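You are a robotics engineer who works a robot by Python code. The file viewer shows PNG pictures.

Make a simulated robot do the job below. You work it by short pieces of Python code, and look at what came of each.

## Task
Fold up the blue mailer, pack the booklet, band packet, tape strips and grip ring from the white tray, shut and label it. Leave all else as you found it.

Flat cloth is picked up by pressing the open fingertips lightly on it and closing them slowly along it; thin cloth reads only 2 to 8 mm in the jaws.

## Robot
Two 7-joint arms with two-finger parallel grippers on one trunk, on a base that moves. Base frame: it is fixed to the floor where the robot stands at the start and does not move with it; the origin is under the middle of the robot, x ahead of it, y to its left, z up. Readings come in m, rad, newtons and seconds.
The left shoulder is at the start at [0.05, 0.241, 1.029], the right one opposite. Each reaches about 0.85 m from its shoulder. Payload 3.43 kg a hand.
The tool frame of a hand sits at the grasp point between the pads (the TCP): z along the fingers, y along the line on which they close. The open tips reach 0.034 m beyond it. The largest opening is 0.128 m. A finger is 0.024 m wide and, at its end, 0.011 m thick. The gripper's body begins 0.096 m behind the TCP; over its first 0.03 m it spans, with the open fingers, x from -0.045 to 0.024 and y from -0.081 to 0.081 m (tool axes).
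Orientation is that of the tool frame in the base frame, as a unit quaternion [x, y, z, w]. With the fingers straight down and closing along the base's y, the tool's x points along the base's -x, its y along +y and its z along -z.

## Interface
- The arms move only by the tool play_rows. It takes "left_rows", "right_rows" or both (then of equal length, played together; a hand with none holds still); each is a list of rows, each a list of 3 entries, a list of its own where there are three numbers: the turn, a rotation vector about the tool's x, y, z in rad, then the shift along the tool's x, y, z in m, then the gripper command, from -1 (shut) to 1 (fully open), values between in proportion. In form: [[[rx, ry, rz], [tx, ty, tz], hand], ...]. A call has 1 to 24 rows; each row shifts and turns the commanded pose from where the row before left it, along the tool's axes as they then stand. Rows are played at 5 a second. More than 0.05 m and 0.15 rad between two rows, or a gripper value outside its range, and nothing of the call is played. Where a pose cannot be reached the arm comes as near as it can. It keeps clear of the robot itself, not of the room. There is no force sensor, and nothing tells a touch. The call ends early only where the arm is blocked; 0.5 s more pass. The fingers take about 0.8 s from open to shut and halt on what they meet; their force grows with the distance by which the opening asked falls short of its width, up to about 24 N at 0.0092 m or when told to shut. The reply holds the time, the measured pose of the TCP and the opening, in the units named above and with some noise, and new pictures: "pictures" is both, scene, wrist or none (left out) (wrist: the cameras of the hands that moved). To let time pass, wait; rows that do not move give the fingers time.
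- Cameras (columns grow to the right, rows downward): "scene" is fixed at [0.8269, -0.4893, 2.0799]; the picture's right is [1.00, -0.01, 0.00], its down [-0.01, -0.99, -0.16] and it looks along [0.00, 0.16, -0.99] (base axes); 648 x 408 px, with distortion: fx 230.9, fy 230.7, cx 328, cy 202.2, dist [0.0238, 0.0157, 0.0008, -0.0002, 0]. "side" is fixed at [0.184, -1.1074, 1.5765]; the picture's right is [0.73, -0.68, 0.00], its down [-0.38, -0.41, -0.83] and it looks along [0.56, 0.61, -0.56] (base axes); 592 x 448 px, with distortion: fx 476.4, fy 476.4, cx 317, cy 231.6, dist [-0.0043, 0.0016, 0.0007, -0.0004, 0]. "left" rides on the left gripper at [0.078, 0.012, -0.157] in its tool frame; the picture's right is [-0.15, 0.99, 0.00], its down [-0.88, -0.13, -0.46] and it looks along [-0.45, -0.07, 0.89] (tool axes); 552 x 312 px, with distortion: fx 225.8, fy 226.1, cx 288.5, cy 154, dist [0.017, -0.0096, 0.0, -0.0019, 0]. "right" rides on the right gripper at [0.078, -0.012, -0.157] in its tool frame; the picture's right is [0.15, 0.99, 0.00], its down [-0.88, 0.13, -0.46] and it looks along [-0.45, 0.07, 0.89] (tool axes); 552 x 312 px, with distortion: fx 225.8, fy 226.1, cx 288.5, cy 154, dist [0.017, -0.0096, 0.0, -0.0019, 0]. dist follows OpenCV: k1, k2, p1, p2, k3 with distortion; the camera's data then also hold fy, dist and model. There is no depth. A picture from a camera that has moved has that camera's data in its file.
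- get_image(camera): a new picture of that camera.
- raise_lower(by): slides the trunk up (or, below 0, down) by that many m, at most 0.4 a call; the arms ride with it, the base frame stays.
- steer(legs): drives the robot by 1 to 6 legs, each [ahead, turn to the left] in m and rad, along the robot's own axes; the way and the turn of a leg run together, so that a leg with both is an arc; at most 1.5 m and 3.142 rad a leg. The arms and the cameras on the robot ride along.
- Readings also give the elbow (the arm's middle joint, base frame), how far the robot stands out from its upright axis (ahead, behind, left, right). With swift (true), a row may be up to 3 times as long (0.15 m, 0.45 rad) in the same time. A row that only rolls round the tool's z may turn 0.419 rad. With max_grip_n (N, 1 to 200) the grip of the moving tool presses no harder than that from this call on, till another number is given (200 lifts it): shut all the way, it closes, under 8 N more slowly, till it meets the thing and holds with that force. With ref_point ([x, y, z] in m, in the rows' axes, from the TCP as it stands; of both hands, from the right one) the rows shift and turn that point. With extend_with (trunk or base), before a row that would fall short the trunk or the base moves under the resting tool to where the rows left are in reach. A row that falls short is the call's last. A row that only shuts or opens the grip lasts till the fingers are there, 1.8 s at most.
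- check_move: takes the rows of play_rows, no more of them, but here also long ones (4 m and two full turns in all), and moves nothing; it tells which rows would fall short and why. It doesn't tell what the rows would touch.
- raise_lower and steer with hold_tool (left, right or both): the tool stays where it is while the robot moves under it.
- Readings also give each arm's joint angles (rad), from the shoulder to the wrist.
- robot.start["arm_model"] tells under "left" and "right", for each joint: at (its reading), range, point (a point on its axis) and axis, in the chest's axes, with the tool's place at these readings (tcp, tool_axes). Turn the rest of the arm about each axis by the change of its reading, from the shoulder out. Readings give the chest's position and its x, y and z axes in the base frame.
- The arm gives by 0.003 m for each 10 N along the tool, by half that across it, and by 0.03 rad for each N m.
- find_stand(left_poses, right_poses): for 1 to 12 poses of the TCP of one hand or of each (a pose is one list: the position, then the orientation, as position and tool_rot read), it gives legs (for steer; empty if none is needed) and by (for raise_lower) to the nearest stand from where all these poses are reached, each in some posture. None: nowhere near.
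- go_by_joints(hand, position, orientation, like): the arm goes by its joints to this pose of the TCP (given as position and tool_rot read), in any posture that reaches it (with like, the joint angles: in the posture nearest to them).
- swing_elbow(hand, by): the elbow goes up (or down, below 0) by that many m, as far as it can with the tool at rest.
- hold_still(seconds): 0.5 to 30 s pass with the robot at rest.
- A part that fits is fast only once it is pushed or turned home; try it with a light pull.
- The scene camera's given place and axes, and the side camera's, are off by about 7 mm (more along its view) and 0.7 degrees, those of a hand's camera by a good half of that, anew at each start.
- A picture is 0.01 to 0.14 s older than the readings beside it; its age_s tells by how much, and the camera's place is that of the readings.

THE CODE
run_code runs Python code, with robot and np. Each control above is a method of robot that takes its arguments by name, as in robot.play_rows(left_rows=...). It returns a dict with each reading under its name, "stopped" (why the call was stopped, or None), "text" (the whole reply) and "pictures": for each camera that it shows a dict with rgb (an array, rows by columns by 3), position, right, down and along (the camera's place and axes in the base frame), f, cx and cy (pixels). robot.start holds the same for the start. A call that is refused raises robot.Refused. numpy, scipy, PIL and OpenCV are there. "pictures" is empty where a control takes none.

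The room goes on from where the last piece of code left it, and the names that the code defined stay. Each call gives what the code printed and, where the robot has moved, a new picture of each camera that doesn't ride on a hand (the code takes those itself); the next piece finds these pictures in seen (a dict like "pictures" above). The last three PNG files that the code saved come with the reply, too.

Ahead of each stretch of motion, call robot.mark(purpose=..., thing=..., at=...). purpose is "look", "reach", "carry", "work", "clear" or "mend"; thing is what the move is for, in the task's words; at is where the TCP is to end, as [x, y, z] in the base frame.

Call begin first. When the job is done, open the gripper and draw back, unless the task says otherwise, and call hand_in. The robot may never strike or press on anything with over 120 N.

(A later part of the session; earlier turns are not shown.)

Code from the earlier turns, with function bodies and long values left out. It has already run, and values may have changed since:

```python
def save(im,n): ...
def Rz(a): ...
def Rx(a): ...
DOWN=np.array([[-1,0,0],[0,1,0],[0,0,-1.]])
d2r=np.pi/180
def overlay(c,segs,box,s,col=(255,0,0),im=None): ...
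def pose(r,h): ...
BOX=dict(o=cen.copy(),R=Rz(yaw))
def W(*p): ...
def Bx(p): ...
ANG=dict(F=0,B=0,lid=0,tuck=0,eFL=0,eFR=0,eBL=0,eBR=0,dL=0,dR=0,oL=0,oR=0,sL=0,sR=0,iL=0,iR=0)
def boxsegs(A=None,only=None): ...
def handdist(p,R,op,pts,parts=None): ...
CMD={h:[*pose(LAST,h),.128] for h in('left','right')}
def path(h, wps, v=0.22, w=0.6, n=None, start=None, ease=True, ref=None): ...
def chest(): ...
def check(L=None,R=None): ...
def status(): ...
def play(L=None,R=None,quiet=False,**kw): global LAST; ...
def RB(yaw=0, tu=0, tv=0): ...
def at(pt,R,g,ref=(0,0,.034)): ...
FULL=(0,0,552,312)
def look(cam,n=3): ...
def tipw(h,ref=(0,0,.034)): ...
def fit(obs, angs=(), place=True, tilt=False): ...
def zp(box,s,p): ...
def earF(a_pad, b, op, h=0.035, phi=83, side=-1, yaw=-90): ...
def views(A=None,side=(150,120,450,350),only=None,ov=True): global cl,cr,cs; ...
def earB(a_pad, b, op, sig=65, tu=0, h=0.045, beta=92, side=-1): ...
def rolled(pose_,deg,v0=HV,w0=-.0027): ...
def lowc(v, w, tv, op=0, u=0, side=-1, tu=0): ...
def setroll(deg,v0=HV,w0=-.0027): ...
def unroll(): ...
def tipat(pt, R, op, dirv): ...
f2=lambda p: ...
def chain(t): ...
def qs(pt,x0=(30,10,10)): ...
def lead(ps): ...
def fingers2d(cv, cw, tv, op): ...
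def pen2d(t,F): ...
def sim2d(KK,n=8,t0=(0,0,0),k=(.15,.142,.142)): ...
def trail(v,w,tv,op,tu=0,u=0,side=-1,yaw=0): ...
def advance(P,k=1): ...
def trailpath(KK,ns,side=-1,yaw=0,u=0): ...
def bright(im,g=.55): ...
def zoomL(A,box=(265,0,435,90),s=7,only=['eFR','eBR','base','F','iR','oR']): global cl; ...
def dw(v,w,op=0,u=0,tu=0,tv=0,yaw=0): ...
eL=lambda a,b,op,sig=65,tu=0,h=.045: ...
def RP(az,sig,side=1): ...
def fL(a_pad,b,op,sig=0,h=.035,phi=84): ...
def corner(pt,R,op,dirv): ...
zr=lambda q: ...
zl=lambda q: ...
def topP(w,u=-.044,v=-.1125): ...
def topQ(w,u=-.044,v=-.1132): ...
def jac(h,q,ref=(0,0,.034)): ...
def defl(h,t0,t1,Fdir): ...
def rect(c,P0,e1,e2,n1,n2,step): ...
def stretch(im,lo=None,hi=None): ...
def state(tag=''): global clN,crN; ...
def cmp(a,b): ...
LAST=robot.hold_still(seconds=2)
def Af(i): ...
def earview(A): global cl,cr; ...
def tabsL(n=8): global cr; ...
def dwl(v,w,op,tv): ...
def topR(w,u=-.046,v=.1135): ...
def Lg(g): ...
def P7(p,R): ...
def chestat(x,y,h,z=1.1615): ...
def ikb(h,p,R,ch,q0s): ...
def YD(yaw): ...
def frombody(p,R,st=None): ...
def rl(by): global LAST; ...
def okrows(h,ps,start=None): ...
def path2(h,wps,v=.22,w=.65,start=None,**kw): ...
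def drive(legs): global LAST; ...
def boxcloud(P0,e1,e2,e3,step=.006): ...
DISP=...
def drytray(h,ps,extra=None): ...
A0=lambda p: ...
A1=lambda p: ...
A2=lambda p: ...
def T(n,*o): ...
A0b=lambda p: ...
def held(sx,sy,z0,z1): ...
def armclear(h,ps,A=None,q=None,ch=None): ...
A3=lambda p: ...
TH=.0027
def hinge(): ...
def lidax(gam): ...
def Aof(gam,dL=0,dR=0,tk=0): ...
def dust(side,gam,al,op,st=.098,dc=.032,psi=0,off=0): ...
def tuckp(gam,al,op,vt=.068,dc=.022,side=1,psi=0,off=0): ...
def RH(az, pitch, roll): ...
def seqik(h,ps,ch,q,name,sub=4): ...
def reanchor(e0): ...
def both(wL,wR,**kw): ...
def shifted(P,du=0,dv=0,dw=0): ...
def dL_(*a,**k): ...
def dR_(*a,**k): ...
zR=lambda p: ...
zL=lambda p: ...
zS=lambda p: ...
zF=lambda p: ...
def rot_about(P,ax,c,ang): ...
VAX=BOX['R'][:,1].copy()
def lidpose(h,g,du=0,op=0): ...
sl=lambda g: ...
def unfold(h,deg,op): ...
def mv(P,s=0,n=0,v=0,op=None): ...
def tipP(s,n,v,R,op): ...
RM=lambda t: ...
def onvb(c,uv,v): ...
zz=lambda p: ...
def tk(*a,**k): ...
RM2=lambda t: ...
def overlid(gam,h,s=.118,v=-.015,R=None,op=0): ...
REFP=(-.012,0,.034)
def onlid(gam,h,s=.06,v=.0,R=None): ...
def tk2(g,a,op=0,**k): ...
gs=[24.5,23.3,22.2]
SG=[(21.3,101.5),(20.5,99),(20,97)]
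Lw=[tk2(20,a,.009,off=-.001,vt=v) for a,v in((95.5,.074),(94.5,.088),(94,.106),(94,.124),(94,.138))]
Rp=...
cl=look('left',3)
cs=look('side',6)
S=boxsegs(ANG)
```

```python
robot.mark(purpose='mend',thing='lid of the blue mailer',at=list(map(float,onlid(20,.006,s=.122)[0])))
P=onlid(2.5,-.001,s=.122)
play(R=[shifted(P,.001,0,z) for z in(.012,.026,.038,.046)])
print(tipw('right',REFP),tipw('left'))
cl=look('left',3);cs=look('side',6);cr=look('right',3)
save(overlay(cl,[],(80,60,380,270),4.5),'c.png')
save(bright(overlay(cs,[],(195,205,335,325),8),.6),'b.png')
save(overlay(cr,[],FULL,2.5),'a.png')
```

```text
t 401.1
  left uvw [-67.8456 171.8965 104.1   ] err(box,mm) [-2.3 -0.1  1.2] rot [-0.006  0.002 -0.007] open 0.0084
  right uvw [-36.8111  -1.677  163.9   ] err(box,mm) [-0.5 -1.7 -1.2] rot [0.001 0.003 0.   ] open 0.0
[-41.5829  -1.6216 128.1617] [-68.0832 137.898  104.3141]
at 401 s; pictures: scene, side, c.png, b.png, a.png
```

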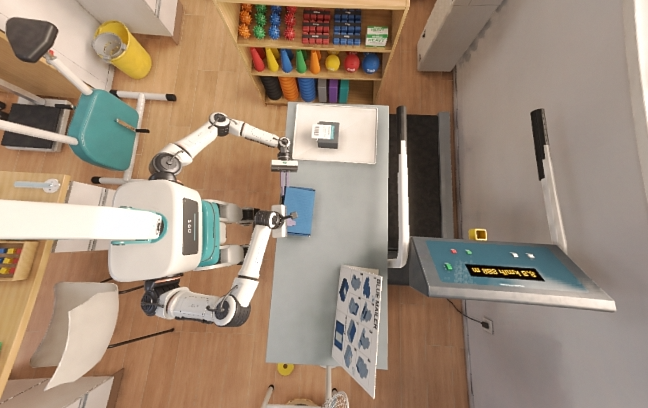

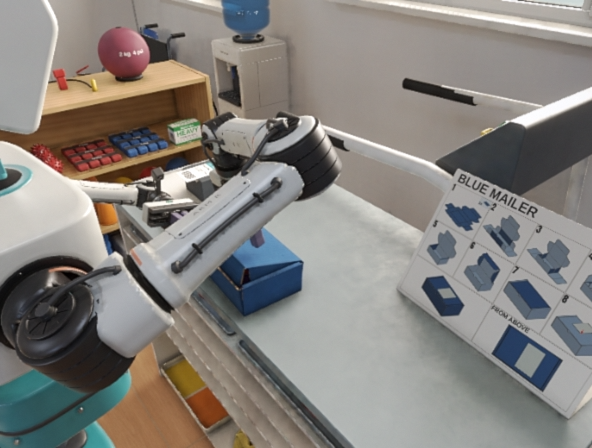

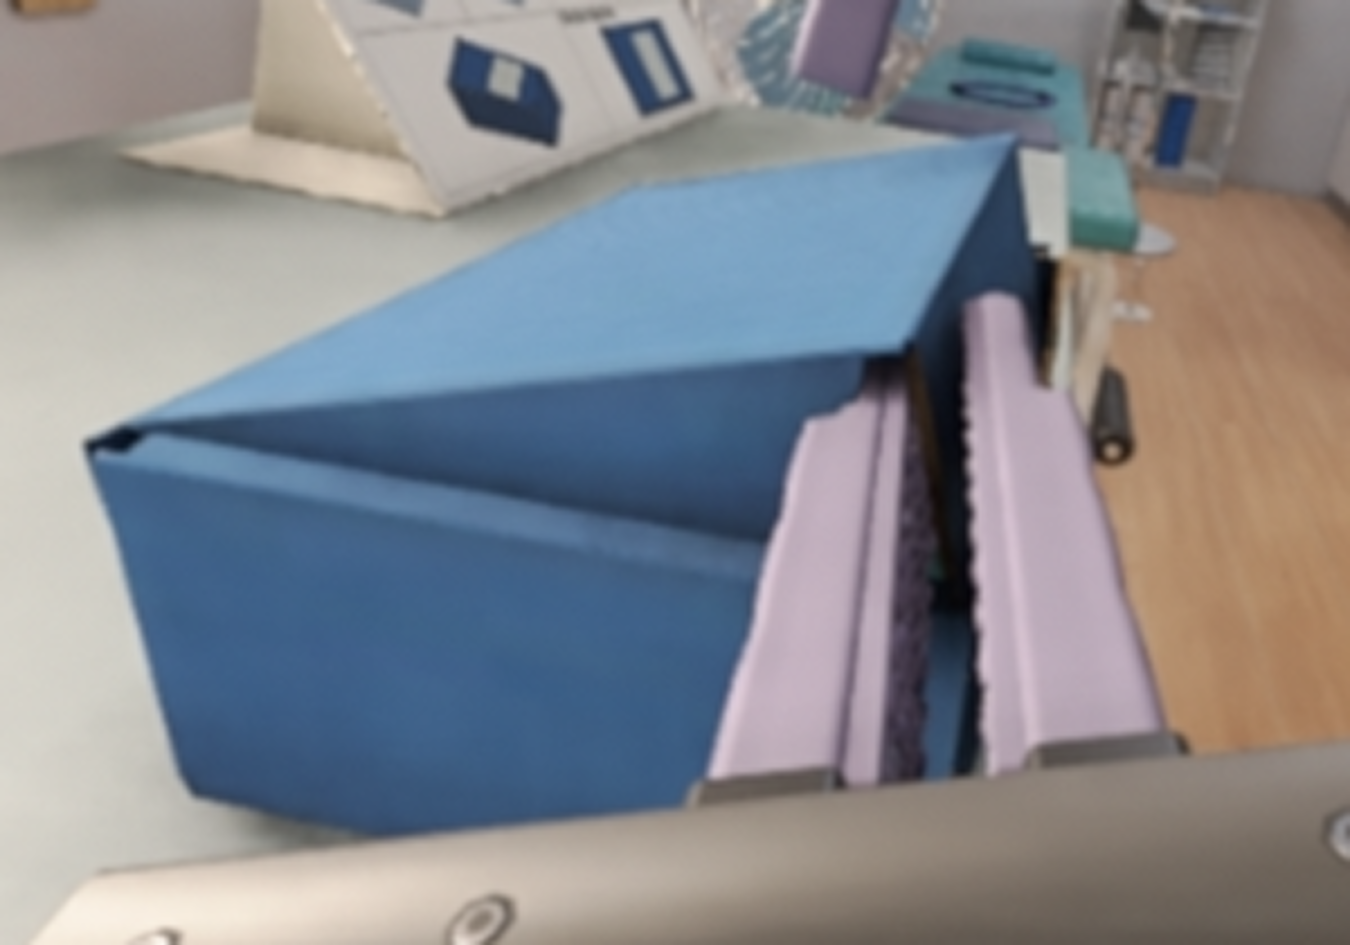

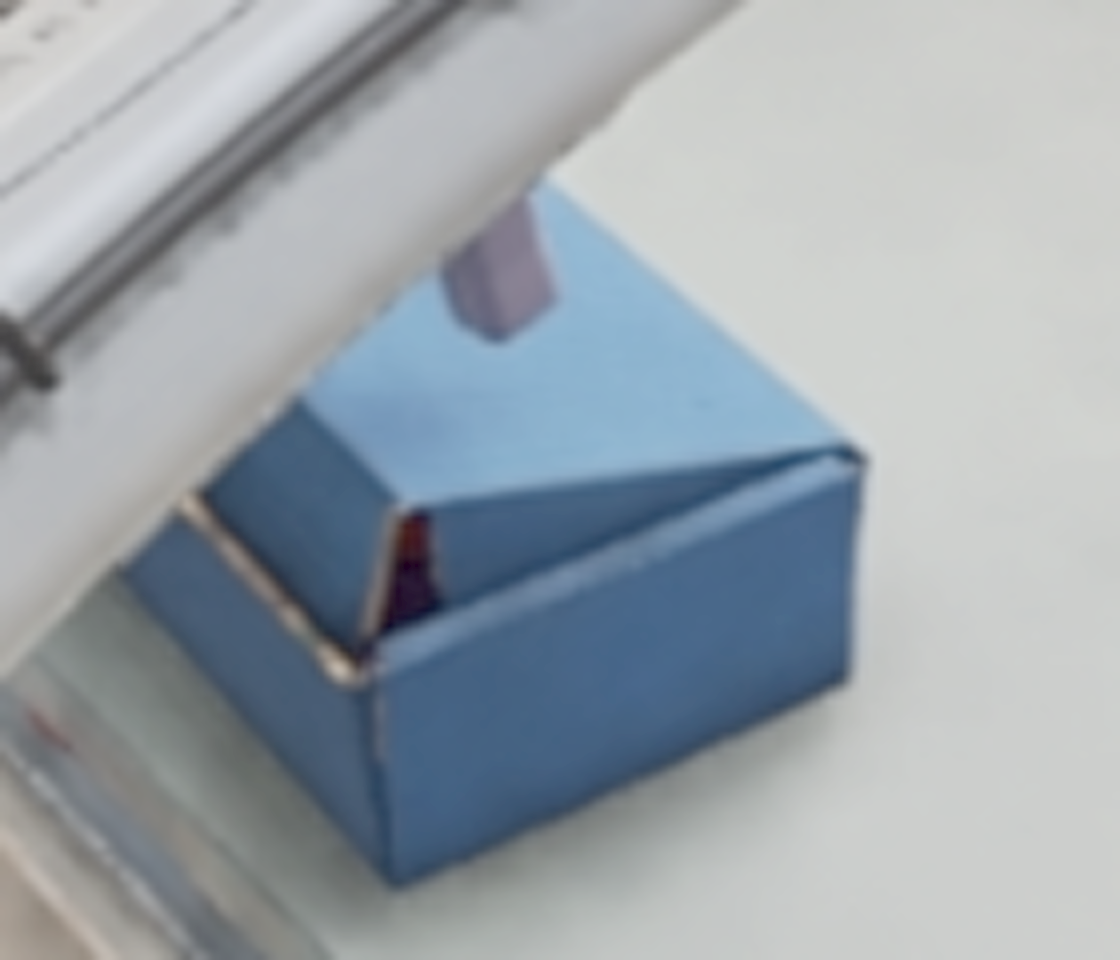

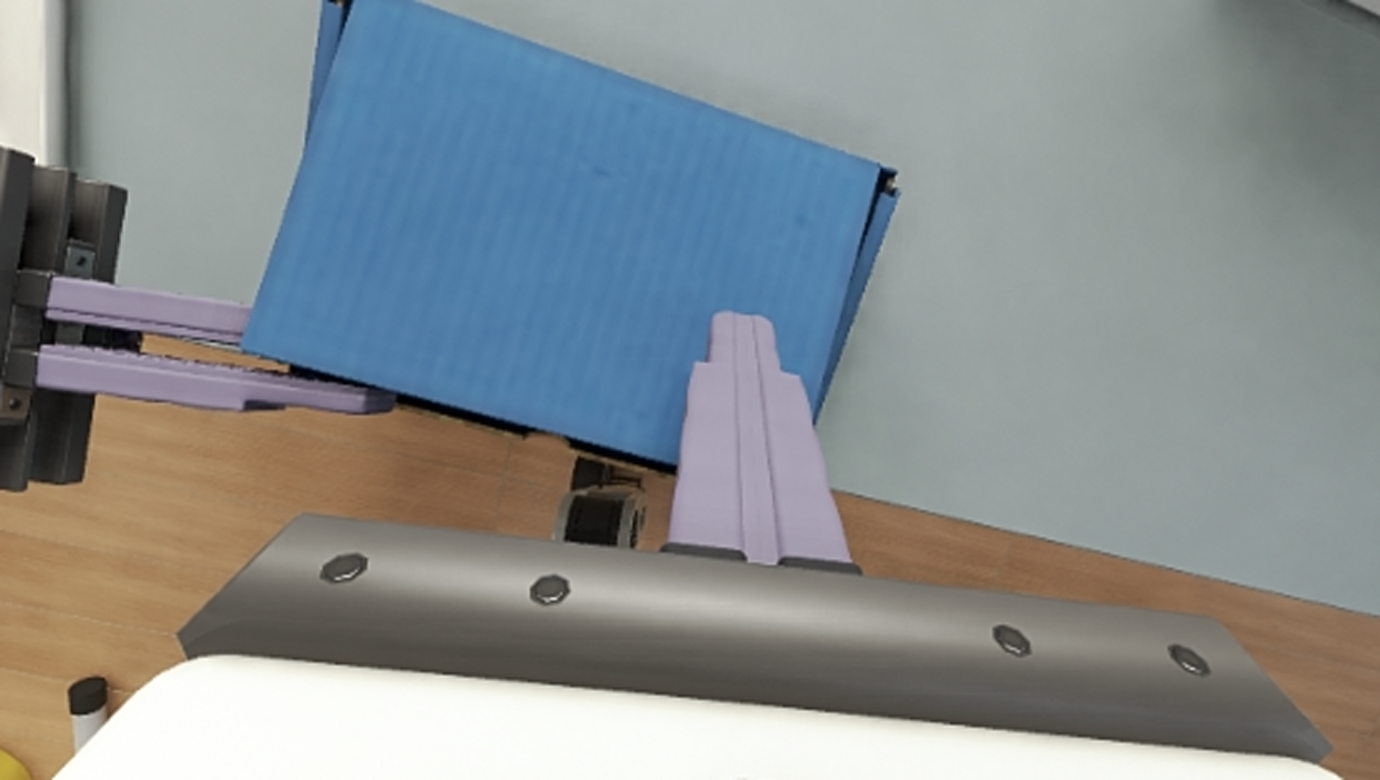

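```python
zR=lambda p:zp((0,0),2.5,p);zL=lambda p:zp((80,60),4.5,p);zS=lambda p:zp((195,205),8,p)
ANG.update(Aof(15,90,90,90))
BOX['o']=BOX['o']+VAX*.06
OL=.1075
obs=[(cr,'B',(.1505,-.1145,-TH),zR((897,170))),(cr,'lid',(.1505,-OL,-TH),zR((879,164))),(cr,'lid',(.297,OL,-TH),zR((241,349))),
(cl,'lid',(.297,OL,-TH),zL((900,349))),(cl,'lid',(.297,-OL,-TH),zL((1015,133))),(cl,'lid',(.1505,OL,-TH),zL((130,423))),(cl,'lid',(.1505,-OL,-TH),zL((628,186))),(cl,'B',(.1505,.1145,-TH),zL((84,441))),(cl,'base',(.075,.119,-.002),zL((190,795))),
(cs,'base',(-.075,-.119,-.002),zS((397,889))),(cs,'base',(.075,-.119,-.002),zS((849,684))),(cs,'lid',(.297,-OL,-TH),zS((405,508))),(cs,'B',(.1505,-.1145,-TH),zS((866,456))),(cs,'F',(-.150,-.1145,-TH/2),zS((350,680)))]
fit(obs,angs=('B','lid','F'))
gam=180-ANG['B']-ANG['lid'];print('gam',gam);status()
print(tipw('left'),tipw('right',REFP),np.round(BOX['R'].T@CMD['left'][1],3))
print('front corners',W(-.076,-.119,0),W(-.076,.119,0))
S=boxsegs(ANG)
save(np.vstack([overlay(cr,S,FULL,2),overlay(cl,S,FULL,2)]),'b.png')
save(bright(overlay(cs,S,(195,205,335,325),8),.6),'a.png')
```

```text
box [ 0.6565 -0.3474  0.8623] rotvec deg [ 0.      0.     -5.9407] {'B': np.float64(84.5), 'lid': np.float64(78.5), 'F': np.float64(87.4)} res [ 1.7 -0.8  3.   1.  -0.  -0.3  2.2  0.5  2.7 -2.1 -1.6 -0.4  1.3 -2.2 -0.6  2.   0.1  1.2  0.2  2.6  1.4  0.6 -1.4 -1.3  0.9 -0.5  0.2  0.3]
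gam 16.969556780070562
  left uvw [-65.1536  98.4149 104.1   ] err(box,mm) [-2.3 -0.5  1.2] rot [-0.006  0.002 -0.007] open 0.0084
  right uvw [ -5.8487 -67.6389 163.9   ] err(box,mm) [-0.2 -1.7 -1.2] rot [0.001 0.003 0.   ] open 0.0
[-59.7669  64.845  104.3141] [-10.5641 -68.3731 128.1617] [[ 0.272 -0.948  0.165]
 [ 0.046 -0.159 -0.986]
 [ 0.961  0.276  0.   ]]
front corners [ 0.5686 -0.4579  0.8623] [ 0.5932 -0.2212  0.8623]
at 401 s; pictures: b.png, a.png
```

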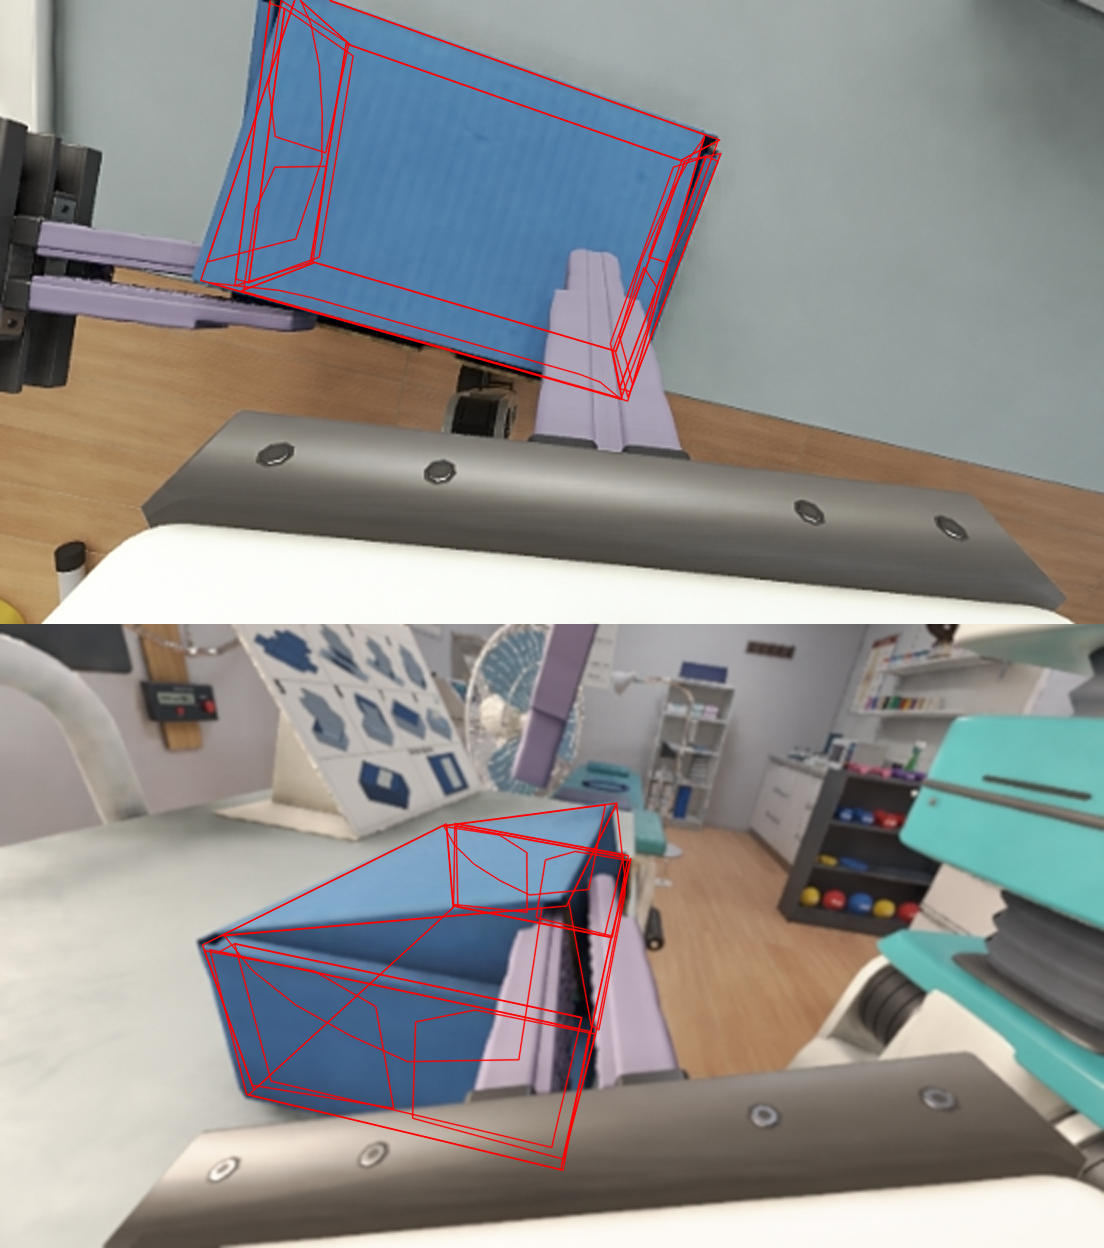

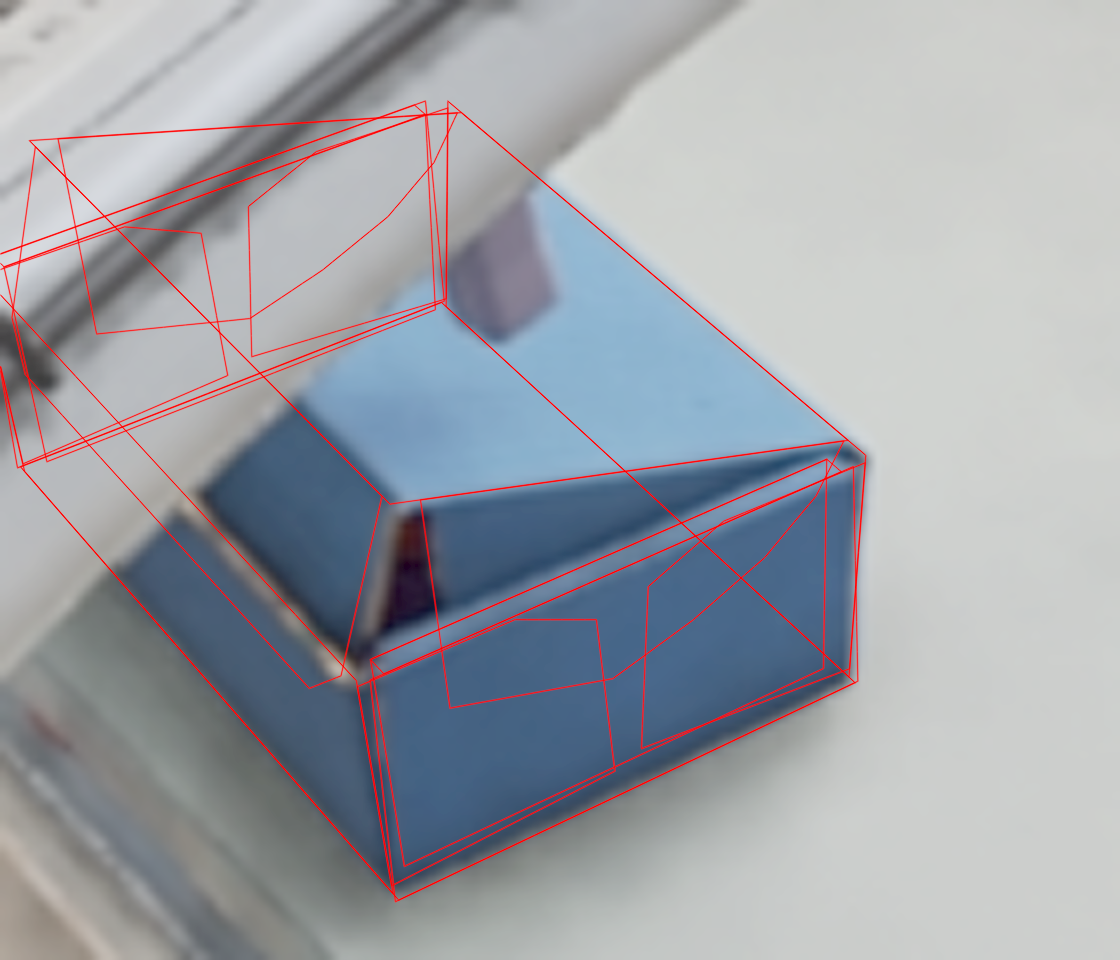

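```python
def RLB(az,pitch,flip=1):
    # hand pointing at azimuth az, pitched down, closing axis upright; flip=1: camera to the left
    return RH(az,pitch,-90*flip)
for f in(1,-1): print(f,np.round(RLB(0,0,f),2).tolist())
ch=chest()
for f in(1,-1):
  for az in(0,-20):
    print('flip',f,'grip az',az)
    q0=np.array([.6,.9,-.6,1.8,-1,.8,0.])
    PS=[]
    for tip,a,pt in[((.70,.075,.94),-4,8),((.748,.075,.937),-4,8),((.72,.05,1.0),-4,8)]+[((bx-.035,-.37,.955),2,15) for bx in(.76,.72,.68)]:
        R=RLB(a+az,pt,f);PS.append([np.array(tip)-R[:,2]*.034,R,0])
    q=seqik('left',PS,ch,q0,'label',sub=8)
```

```text
1 [[0.0, 0.0, 1.0], [1.0, -0.0, 0.0], [0.0, 1.0, 0.0]]
-1 [[0.0, 0.0, 1.0], [-1.0, -0.0, 0.0], [0.0, -1.0, 0.0]]
flip 1 grip az 0
   label 0.91(j1) 1.06(j4) 0.76(j4) 0.55(j4) 0.44(j4) 0.34(j4) q [ 0.06  0.2  -0.94  2.17 -0.84 -1.18 -0.66] elbow [ 0.22 -0.16  0.91]
flip 1 grip az -20
   label 1.14(j4) 0.95(j4) 1.14(j4) 0.47(j4) 0.34(j4) 0.23(j4) q [ 0.24  0.62 -0.97  2.28 -0.43 -0.92 -0.59] elbow [ 0.25 -0.04  0.96]
flip -1 grip az 0
   label 0.92(j4) 1.06(j5) 0.76(j4) 0.40(j3) 0.27(j6) 0.13(j6) q [ 1.5   0.16 -2.26  2.17  0.01 -1.88 -2.48] elbow [ 0.49 -0.15  1.18]
flip -1 grip az -20
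   label 0.02(j7) E0/0.04 0.00(j7) 0.25(j7) E10/0.06 0.00(j5) E7/0.04 0.00(j5) E4/0.02 0.00(j5) q [-0.38 -0.36 -0.23  2.28 -2.86  0.78 -2.24] elbow [ 0.11 -0.33  0.94]
at 401 s; pictures: none, as the robot has not moved
```

```python
PLc=list(CMD['left']);tipL=PLc[0]+PLc[1][:,2]*.034
PL1=rot_about(PLc,VAX,tipL,-3*d2r);PL1[2]=0.
print('tuck dir',np.degrees(np.arccos(PLc[1][2,0])),np.degrees(np.arccos(PL1[1][2,0])))
dsh=np.array([.052,-.012,0])
robot.mark(purpose='mend',thing='blue mailer (set it square, away from the edge)',at=list(map(float,PL1[0]+dsh)))
Ls=[PL1]*5+[[PL1[0]+dsh*t,PL1[1],0.] for t in(.06,.2,.38,.58,.77,.92,1)]
# expected place of the box afterwards
tb_=Bx(pose(LAST,'left')[0]+pose(LAST,'left')[1][:,2]*.034);Rn=Rz(3.58*d2r);tipN=pose(LAST,'left')[0]+pose(LAST,'left')[1][:,2]*.034+dsh
oN=tipN-Rn@np.array([tb_[0]-.002,tb_[1],tb_[2]]);oN[2]=BOX['o'][2];print('expected',oN)
RWL=Rn@Rx(8*d2r)@Rz(180*d2r)@DOWN
hov=[oN+Rn@np.array([-.045,-.128,.125])-RWL[:,2]*.034,RWL,0]
Rs=path('right',[shifted(CMD['right'],.01,-.03,.018),hov],n=len(Ls))
print(check(L=Ls,R=Rs));print([round(handdist(*P,DISP),3) for P in Ls[-2:]])
play(L=Ls,R=Rs,max_grip_n=200)
BOX['o']=oN;BOX['R']=Rn
cl=look('left',3);cs=look('side',6);cr=look('right',3)
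S=boxsegs(ANG)
save(np.vstack([overlay(cr,S,FULL,2),overlay(cl,S,FULL,2)]),'b.png')
save(bright(overlay(cs,S,(205,190,345,320),8),.6),'a.png')
```

```text
tuck dir 16.000000000000018 13.000000000000025
expected [ 0.7215 -0.3496  0.8623]
every row is in reach
[np.float64(0.056), np.float64(0.053)]
t 404.1
  left uvw [-13.7719  91.5962 105.2   ] err(box,mm) [-3.9 -0.8  2.3] rot [-0.017  0.017 -0.014] open 0.0023
  right uvw [  43.4604 -135.701   157.6   ] err(box,mm) [ 1.  -1.9 -1.1] rot [-0.002  0.003  0.006] open 0.0
at 404 s; pictures: scene, side, b.png, a.png
```

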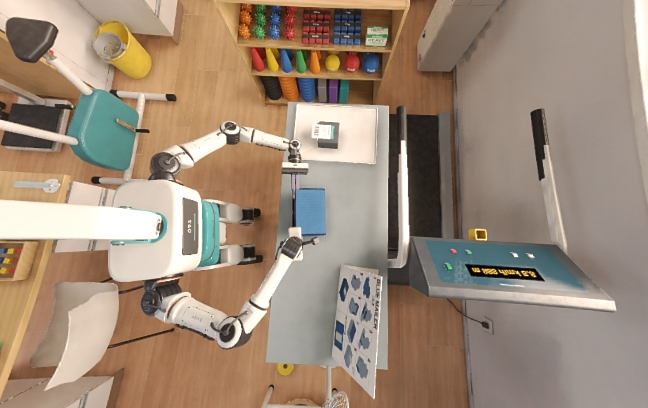

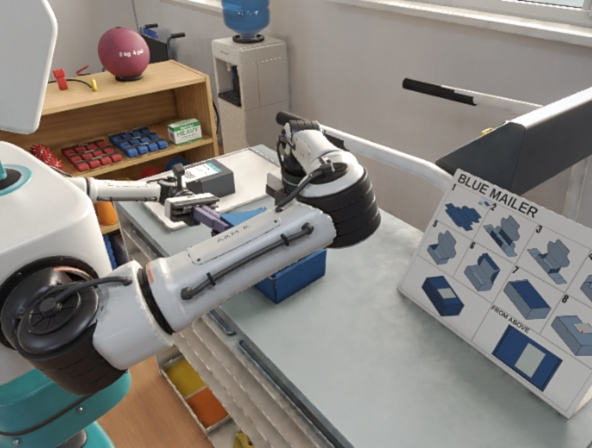

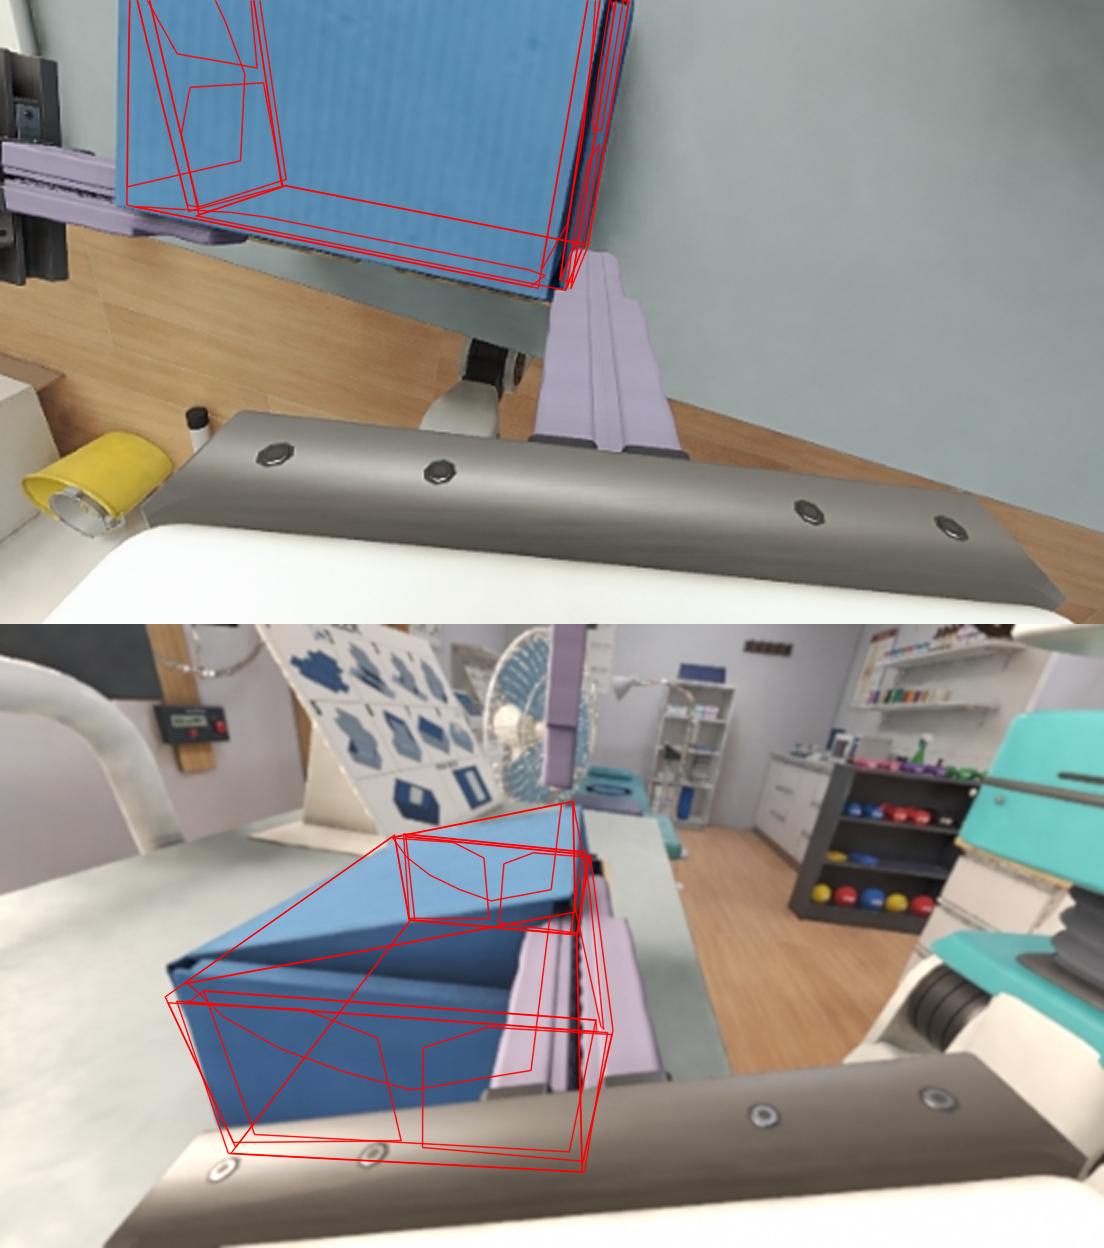

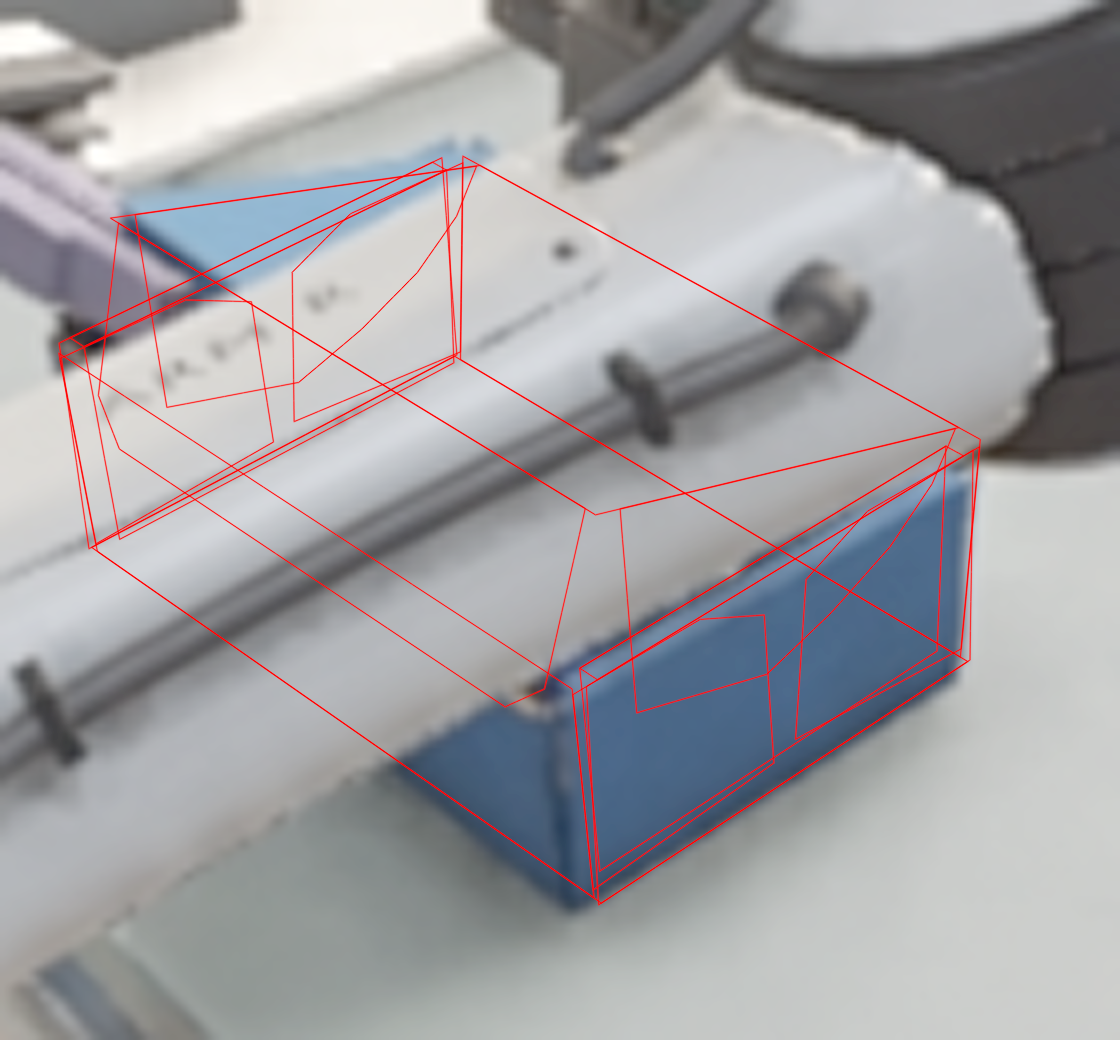

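```python
save(overlay(cl,[],(60,70,360,270),4.5),'c.png')
save(bright(overlay(cs,[],(205,190,345,320),8),.6),'b.png')
save(overlay(cr,[],(30,0,350,180),4.2),'a.png')
```

```text
at 404 s; pictures: c.png, b.png, a.png
```

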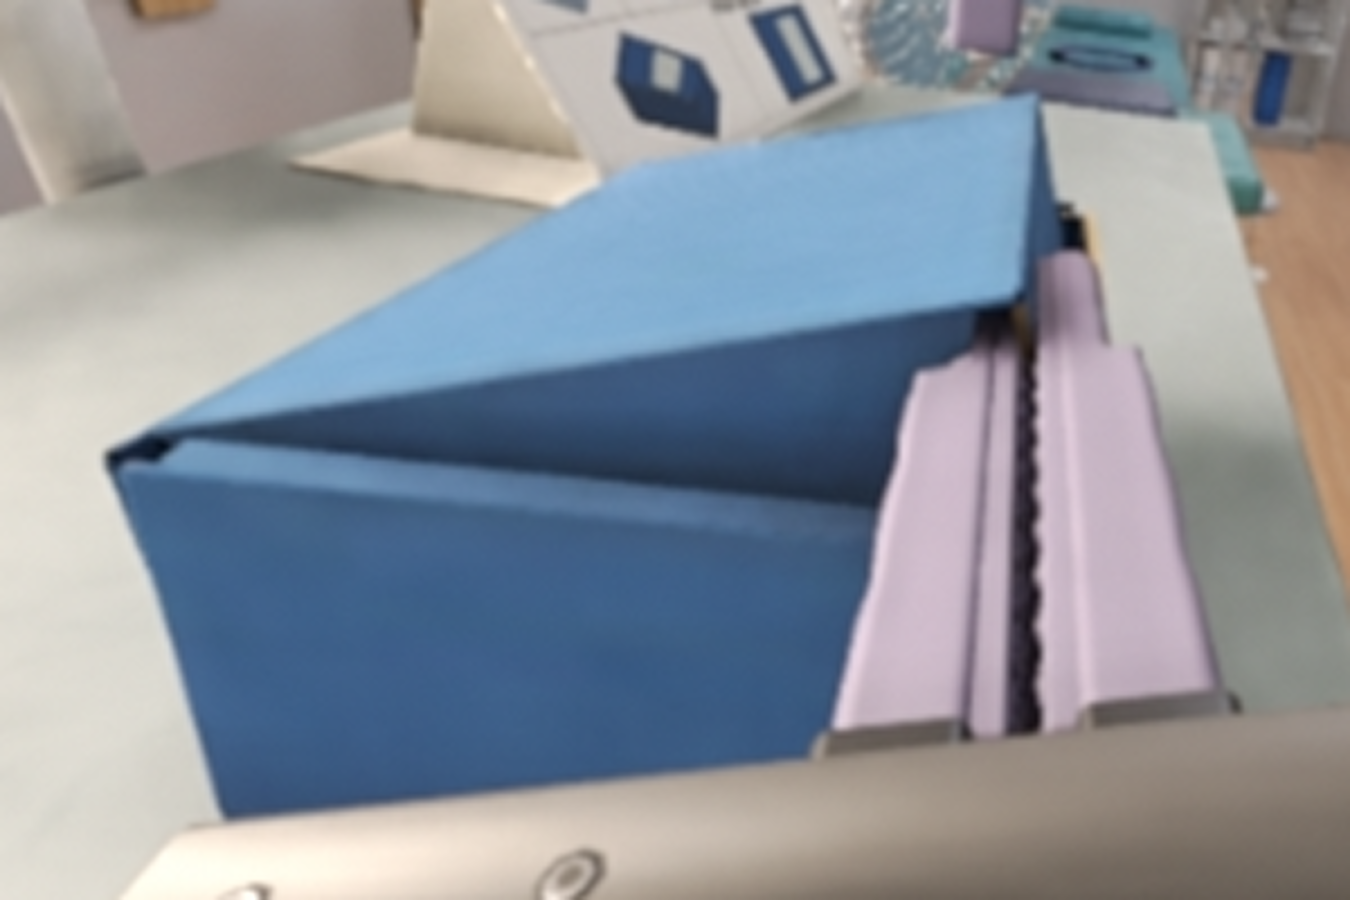

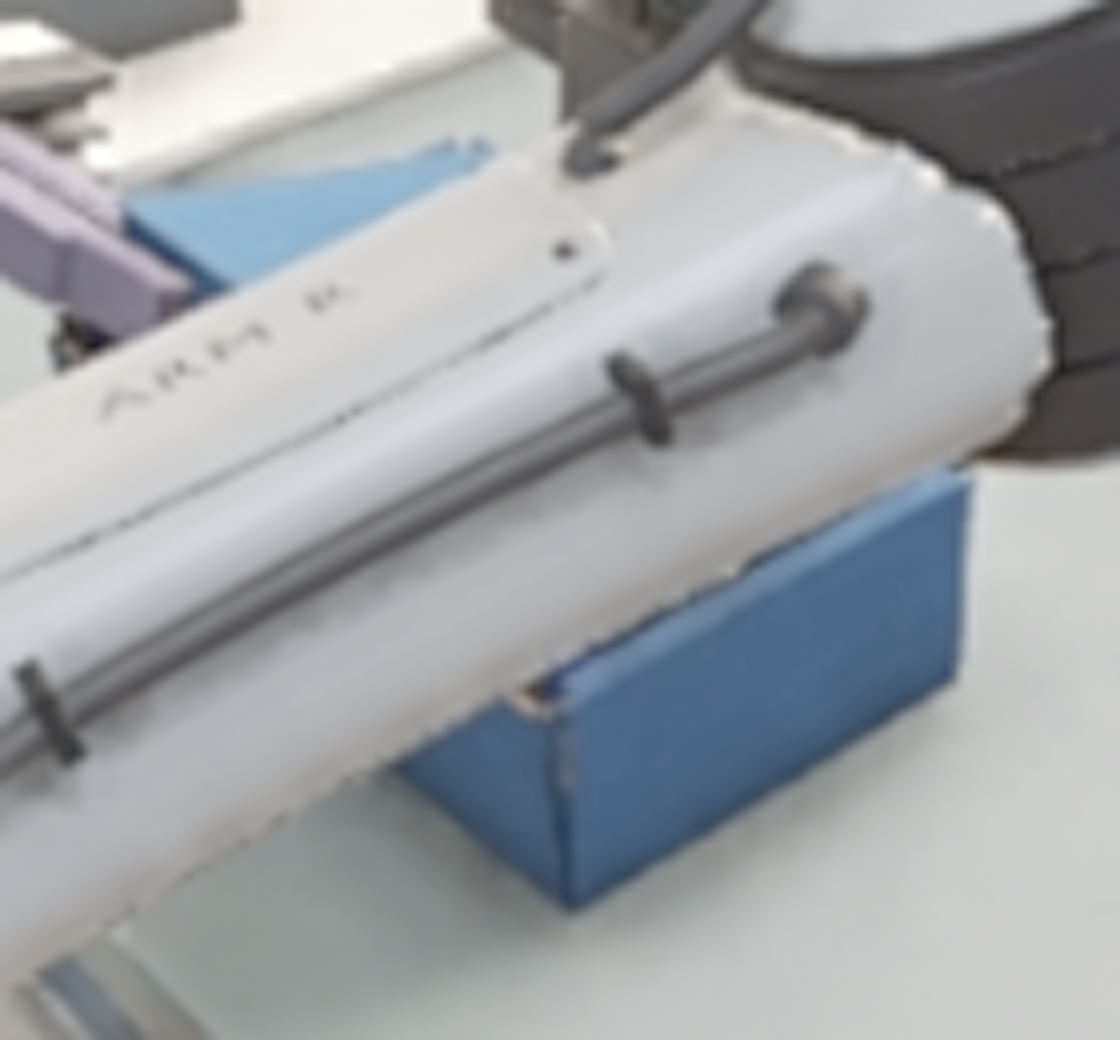

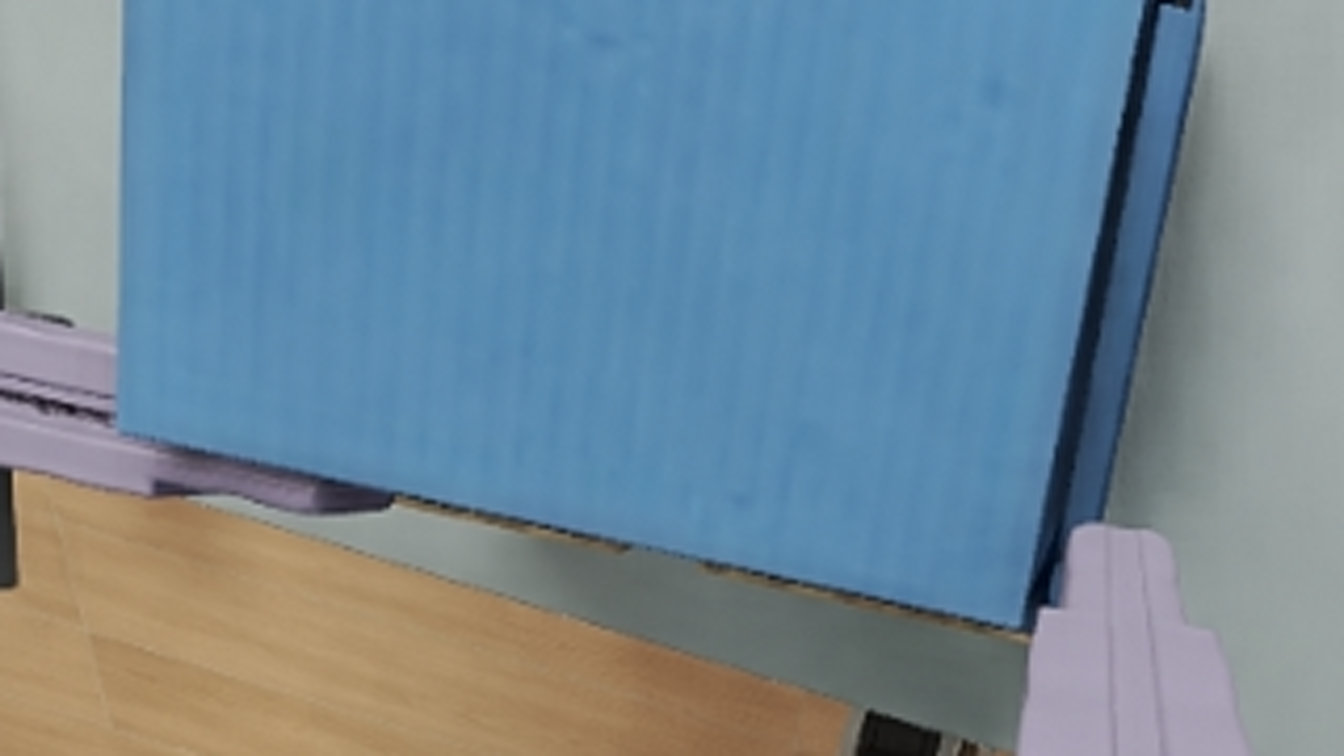

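```python
zR=lambda p:zp((30,0),4.2,p);zL=lambda p:zp((60,70),4.5,p);zS=lambda p:zp((205,190),8,p)
obs=[(cr,'lid',(.297,-OL,-TH),zR((1022,625))),(cr,'lid',(.297,OL,-TH),zR((117,432))),(cr,'sR',(.071,-.1945,-TH),zR((1196,10))),
(cl,'lid',(.297,OL,-TH),zL((1020,296))),(cl,'lid',(.297,-OL,-TH),zL((1037,93))),(cl,'lid',(.1505,OL,-TH),zL((155,430))),(cl,'lid',(.1505,-OL,-TH),zL((640,165))),(cl,'B',(.1505,.1145,-TH),zL((104,455))),(cl,'F',(-.150,-.1145,-TH/2),zL((1090,217))),
(cs,'base',(-.075,-.119,-.002),zS((574,914))),(cs,'base',(.075,-.119,-.002),zS((958,681))),(cs,'lid',(.297,OL,-TH),zS((122,203))),(cs,'B',(.1505,.1145,-TH),zS((482,141))),(cs,'F',(-.150,-.1145,-TH/2),zS((540,712)))]
fit(obs,angs=('B','lid','F'),tilt=True)
gam=180-ANG['B']-ANG['lid'];print('gam',gam)
print([np.round(W(a,b,0),4) for a in(-.074,.074) for b in(-.1175,.1175)])
print(tipw('left'),tipw('right'),np.round(BOX['R'].T@pose(LAST,'left')[1],3))
S=boxsegs(ANG)
save(np.vstack([overlay(cr,S,FULL,2),overlay(cl,S,FULL,2)]),'b.png')
```

```text
box [ 0.7181 -0.3502  0.8645] rotvec deg [2.5094 0.5666 1.2238] {'B': np.float64(85.0), 'lid': np.float64(79.8), 'F': np.float64(84.9)} res [ 0.   1.9  0.8  0.4  0.6 -0.1  0.4 -0.8  0.7  0.3 -2.2 -0.2 -0.5 -0.3 -0.7  1.9 -0.3 -0.7 -0.2  1.8  0.4  1.6 -1.  -0.2  0.4  0.2 -0.2  0.6]
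gam 15.29201592024721
[array([ 0.6466, -0.4691,  0.86  ]), array([ 0.6416, -0.2344,  0.8703]), array([ 0.7945, -0.466 ,  0.8586]), array([ 0.7896, -0.2312,  0.8689])]
[-63.7685  67.1659 100.1507] [ -36.7929 -125.8444  127.0754] [[ 0.233 -0.972  0.027]
 [ 0.065 -0.012 -0.998]
 [ 0.97   0.234  0.06 ]]
at 404 s; pictures: b.png
```

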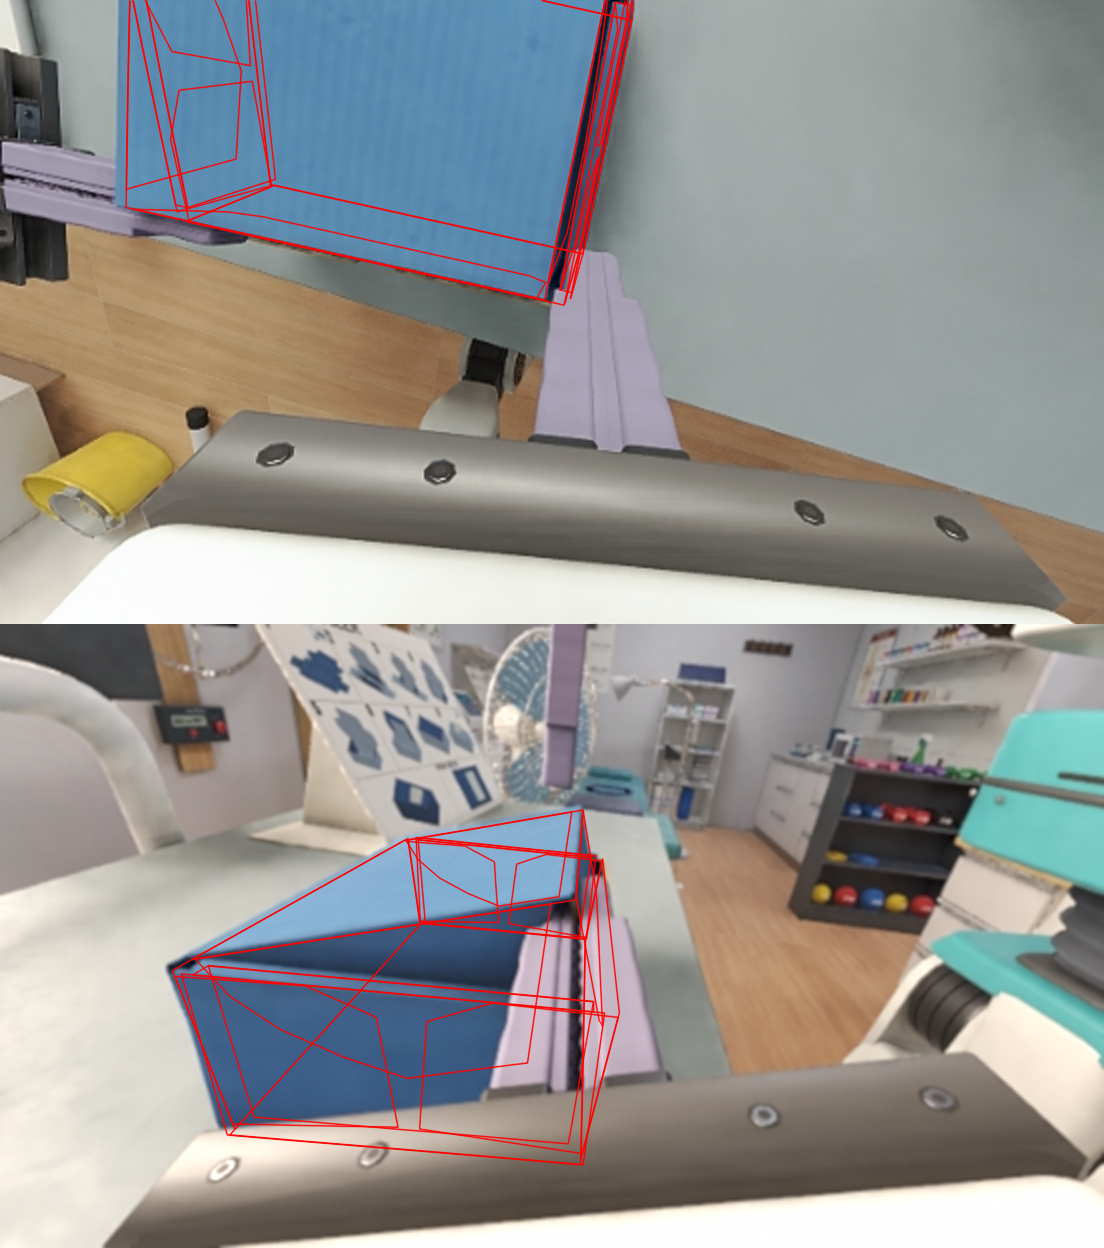

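```python
BOX['R']=Rz(1.22*d2r);BOX['o']=np.array([.7181,-.3500,.8623]);VAX=BOX['R'][:,1].copy();UAX=BOX['R'][:,0].copy()
Pc=list(CMD['left']);tipc=Pc[0]+Pc[1][:,2]*.034
PL2=rot_about(Pc,(0,0,1),tipc,-1.9*d2r);print(Bx(tipc)*1e3,tipw('left'))
def pl(dw,op,dv=0,du=-.001): return shifted([PL2[0],PL2[1],op],du,dv,dw)
Ls=[pl(0,.0065),pl(0,.0065),pl(-.002,.0065),pl(-.0045,.0065),pl(-.0065,.0065),pl(-.007,.0065)]
def rw(w,v=-.1235,u=-.035): return at((u,v,w),RB(180),0)
Rs=path('right',[rw(.108,-.126),rw(.092)],n=6)
robot.mark(purpose='mend',thing='right wall of the blue mailer (hold the box)',at=list(map(float,rw(.072)[0])))
play(L=Ls,R=Rs)
print(tipw('left'),tipw('right'))
cl=look('left',3);cs=look('side',6);cr=look('right',3)
S=boxsegs(ANG)
save(np.vstack([overlay(cr,S,FULL,2),overlay(cl,S,FULL,2)]),'b.png')
save(overlay(cl,[],(60,70,360,270),4.5),'c.png')
```

```text
[-58.4468  62.7728 102.8886] [-62.8402  62.4963 105.7514]
t 405.7
  left uvw [-61.9713  95.9412  96.8   ] err(box,mm) [-2.3 -0.8  0.9] rot [ 0.003  0.006 -0.003] open 0.0062
  right uvw [ -33.6927 -126.1112  126.1   ] err(box,mm) [ 1.3 -2.6  0.1] rot [-0.     0.004 -0.001] open 0.0
[-61.8171  61.9417  96.6974] [ -33.8287 -126.1097   92.1003]
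at 406 s; pictures: scene, side, b.png, c.png
```

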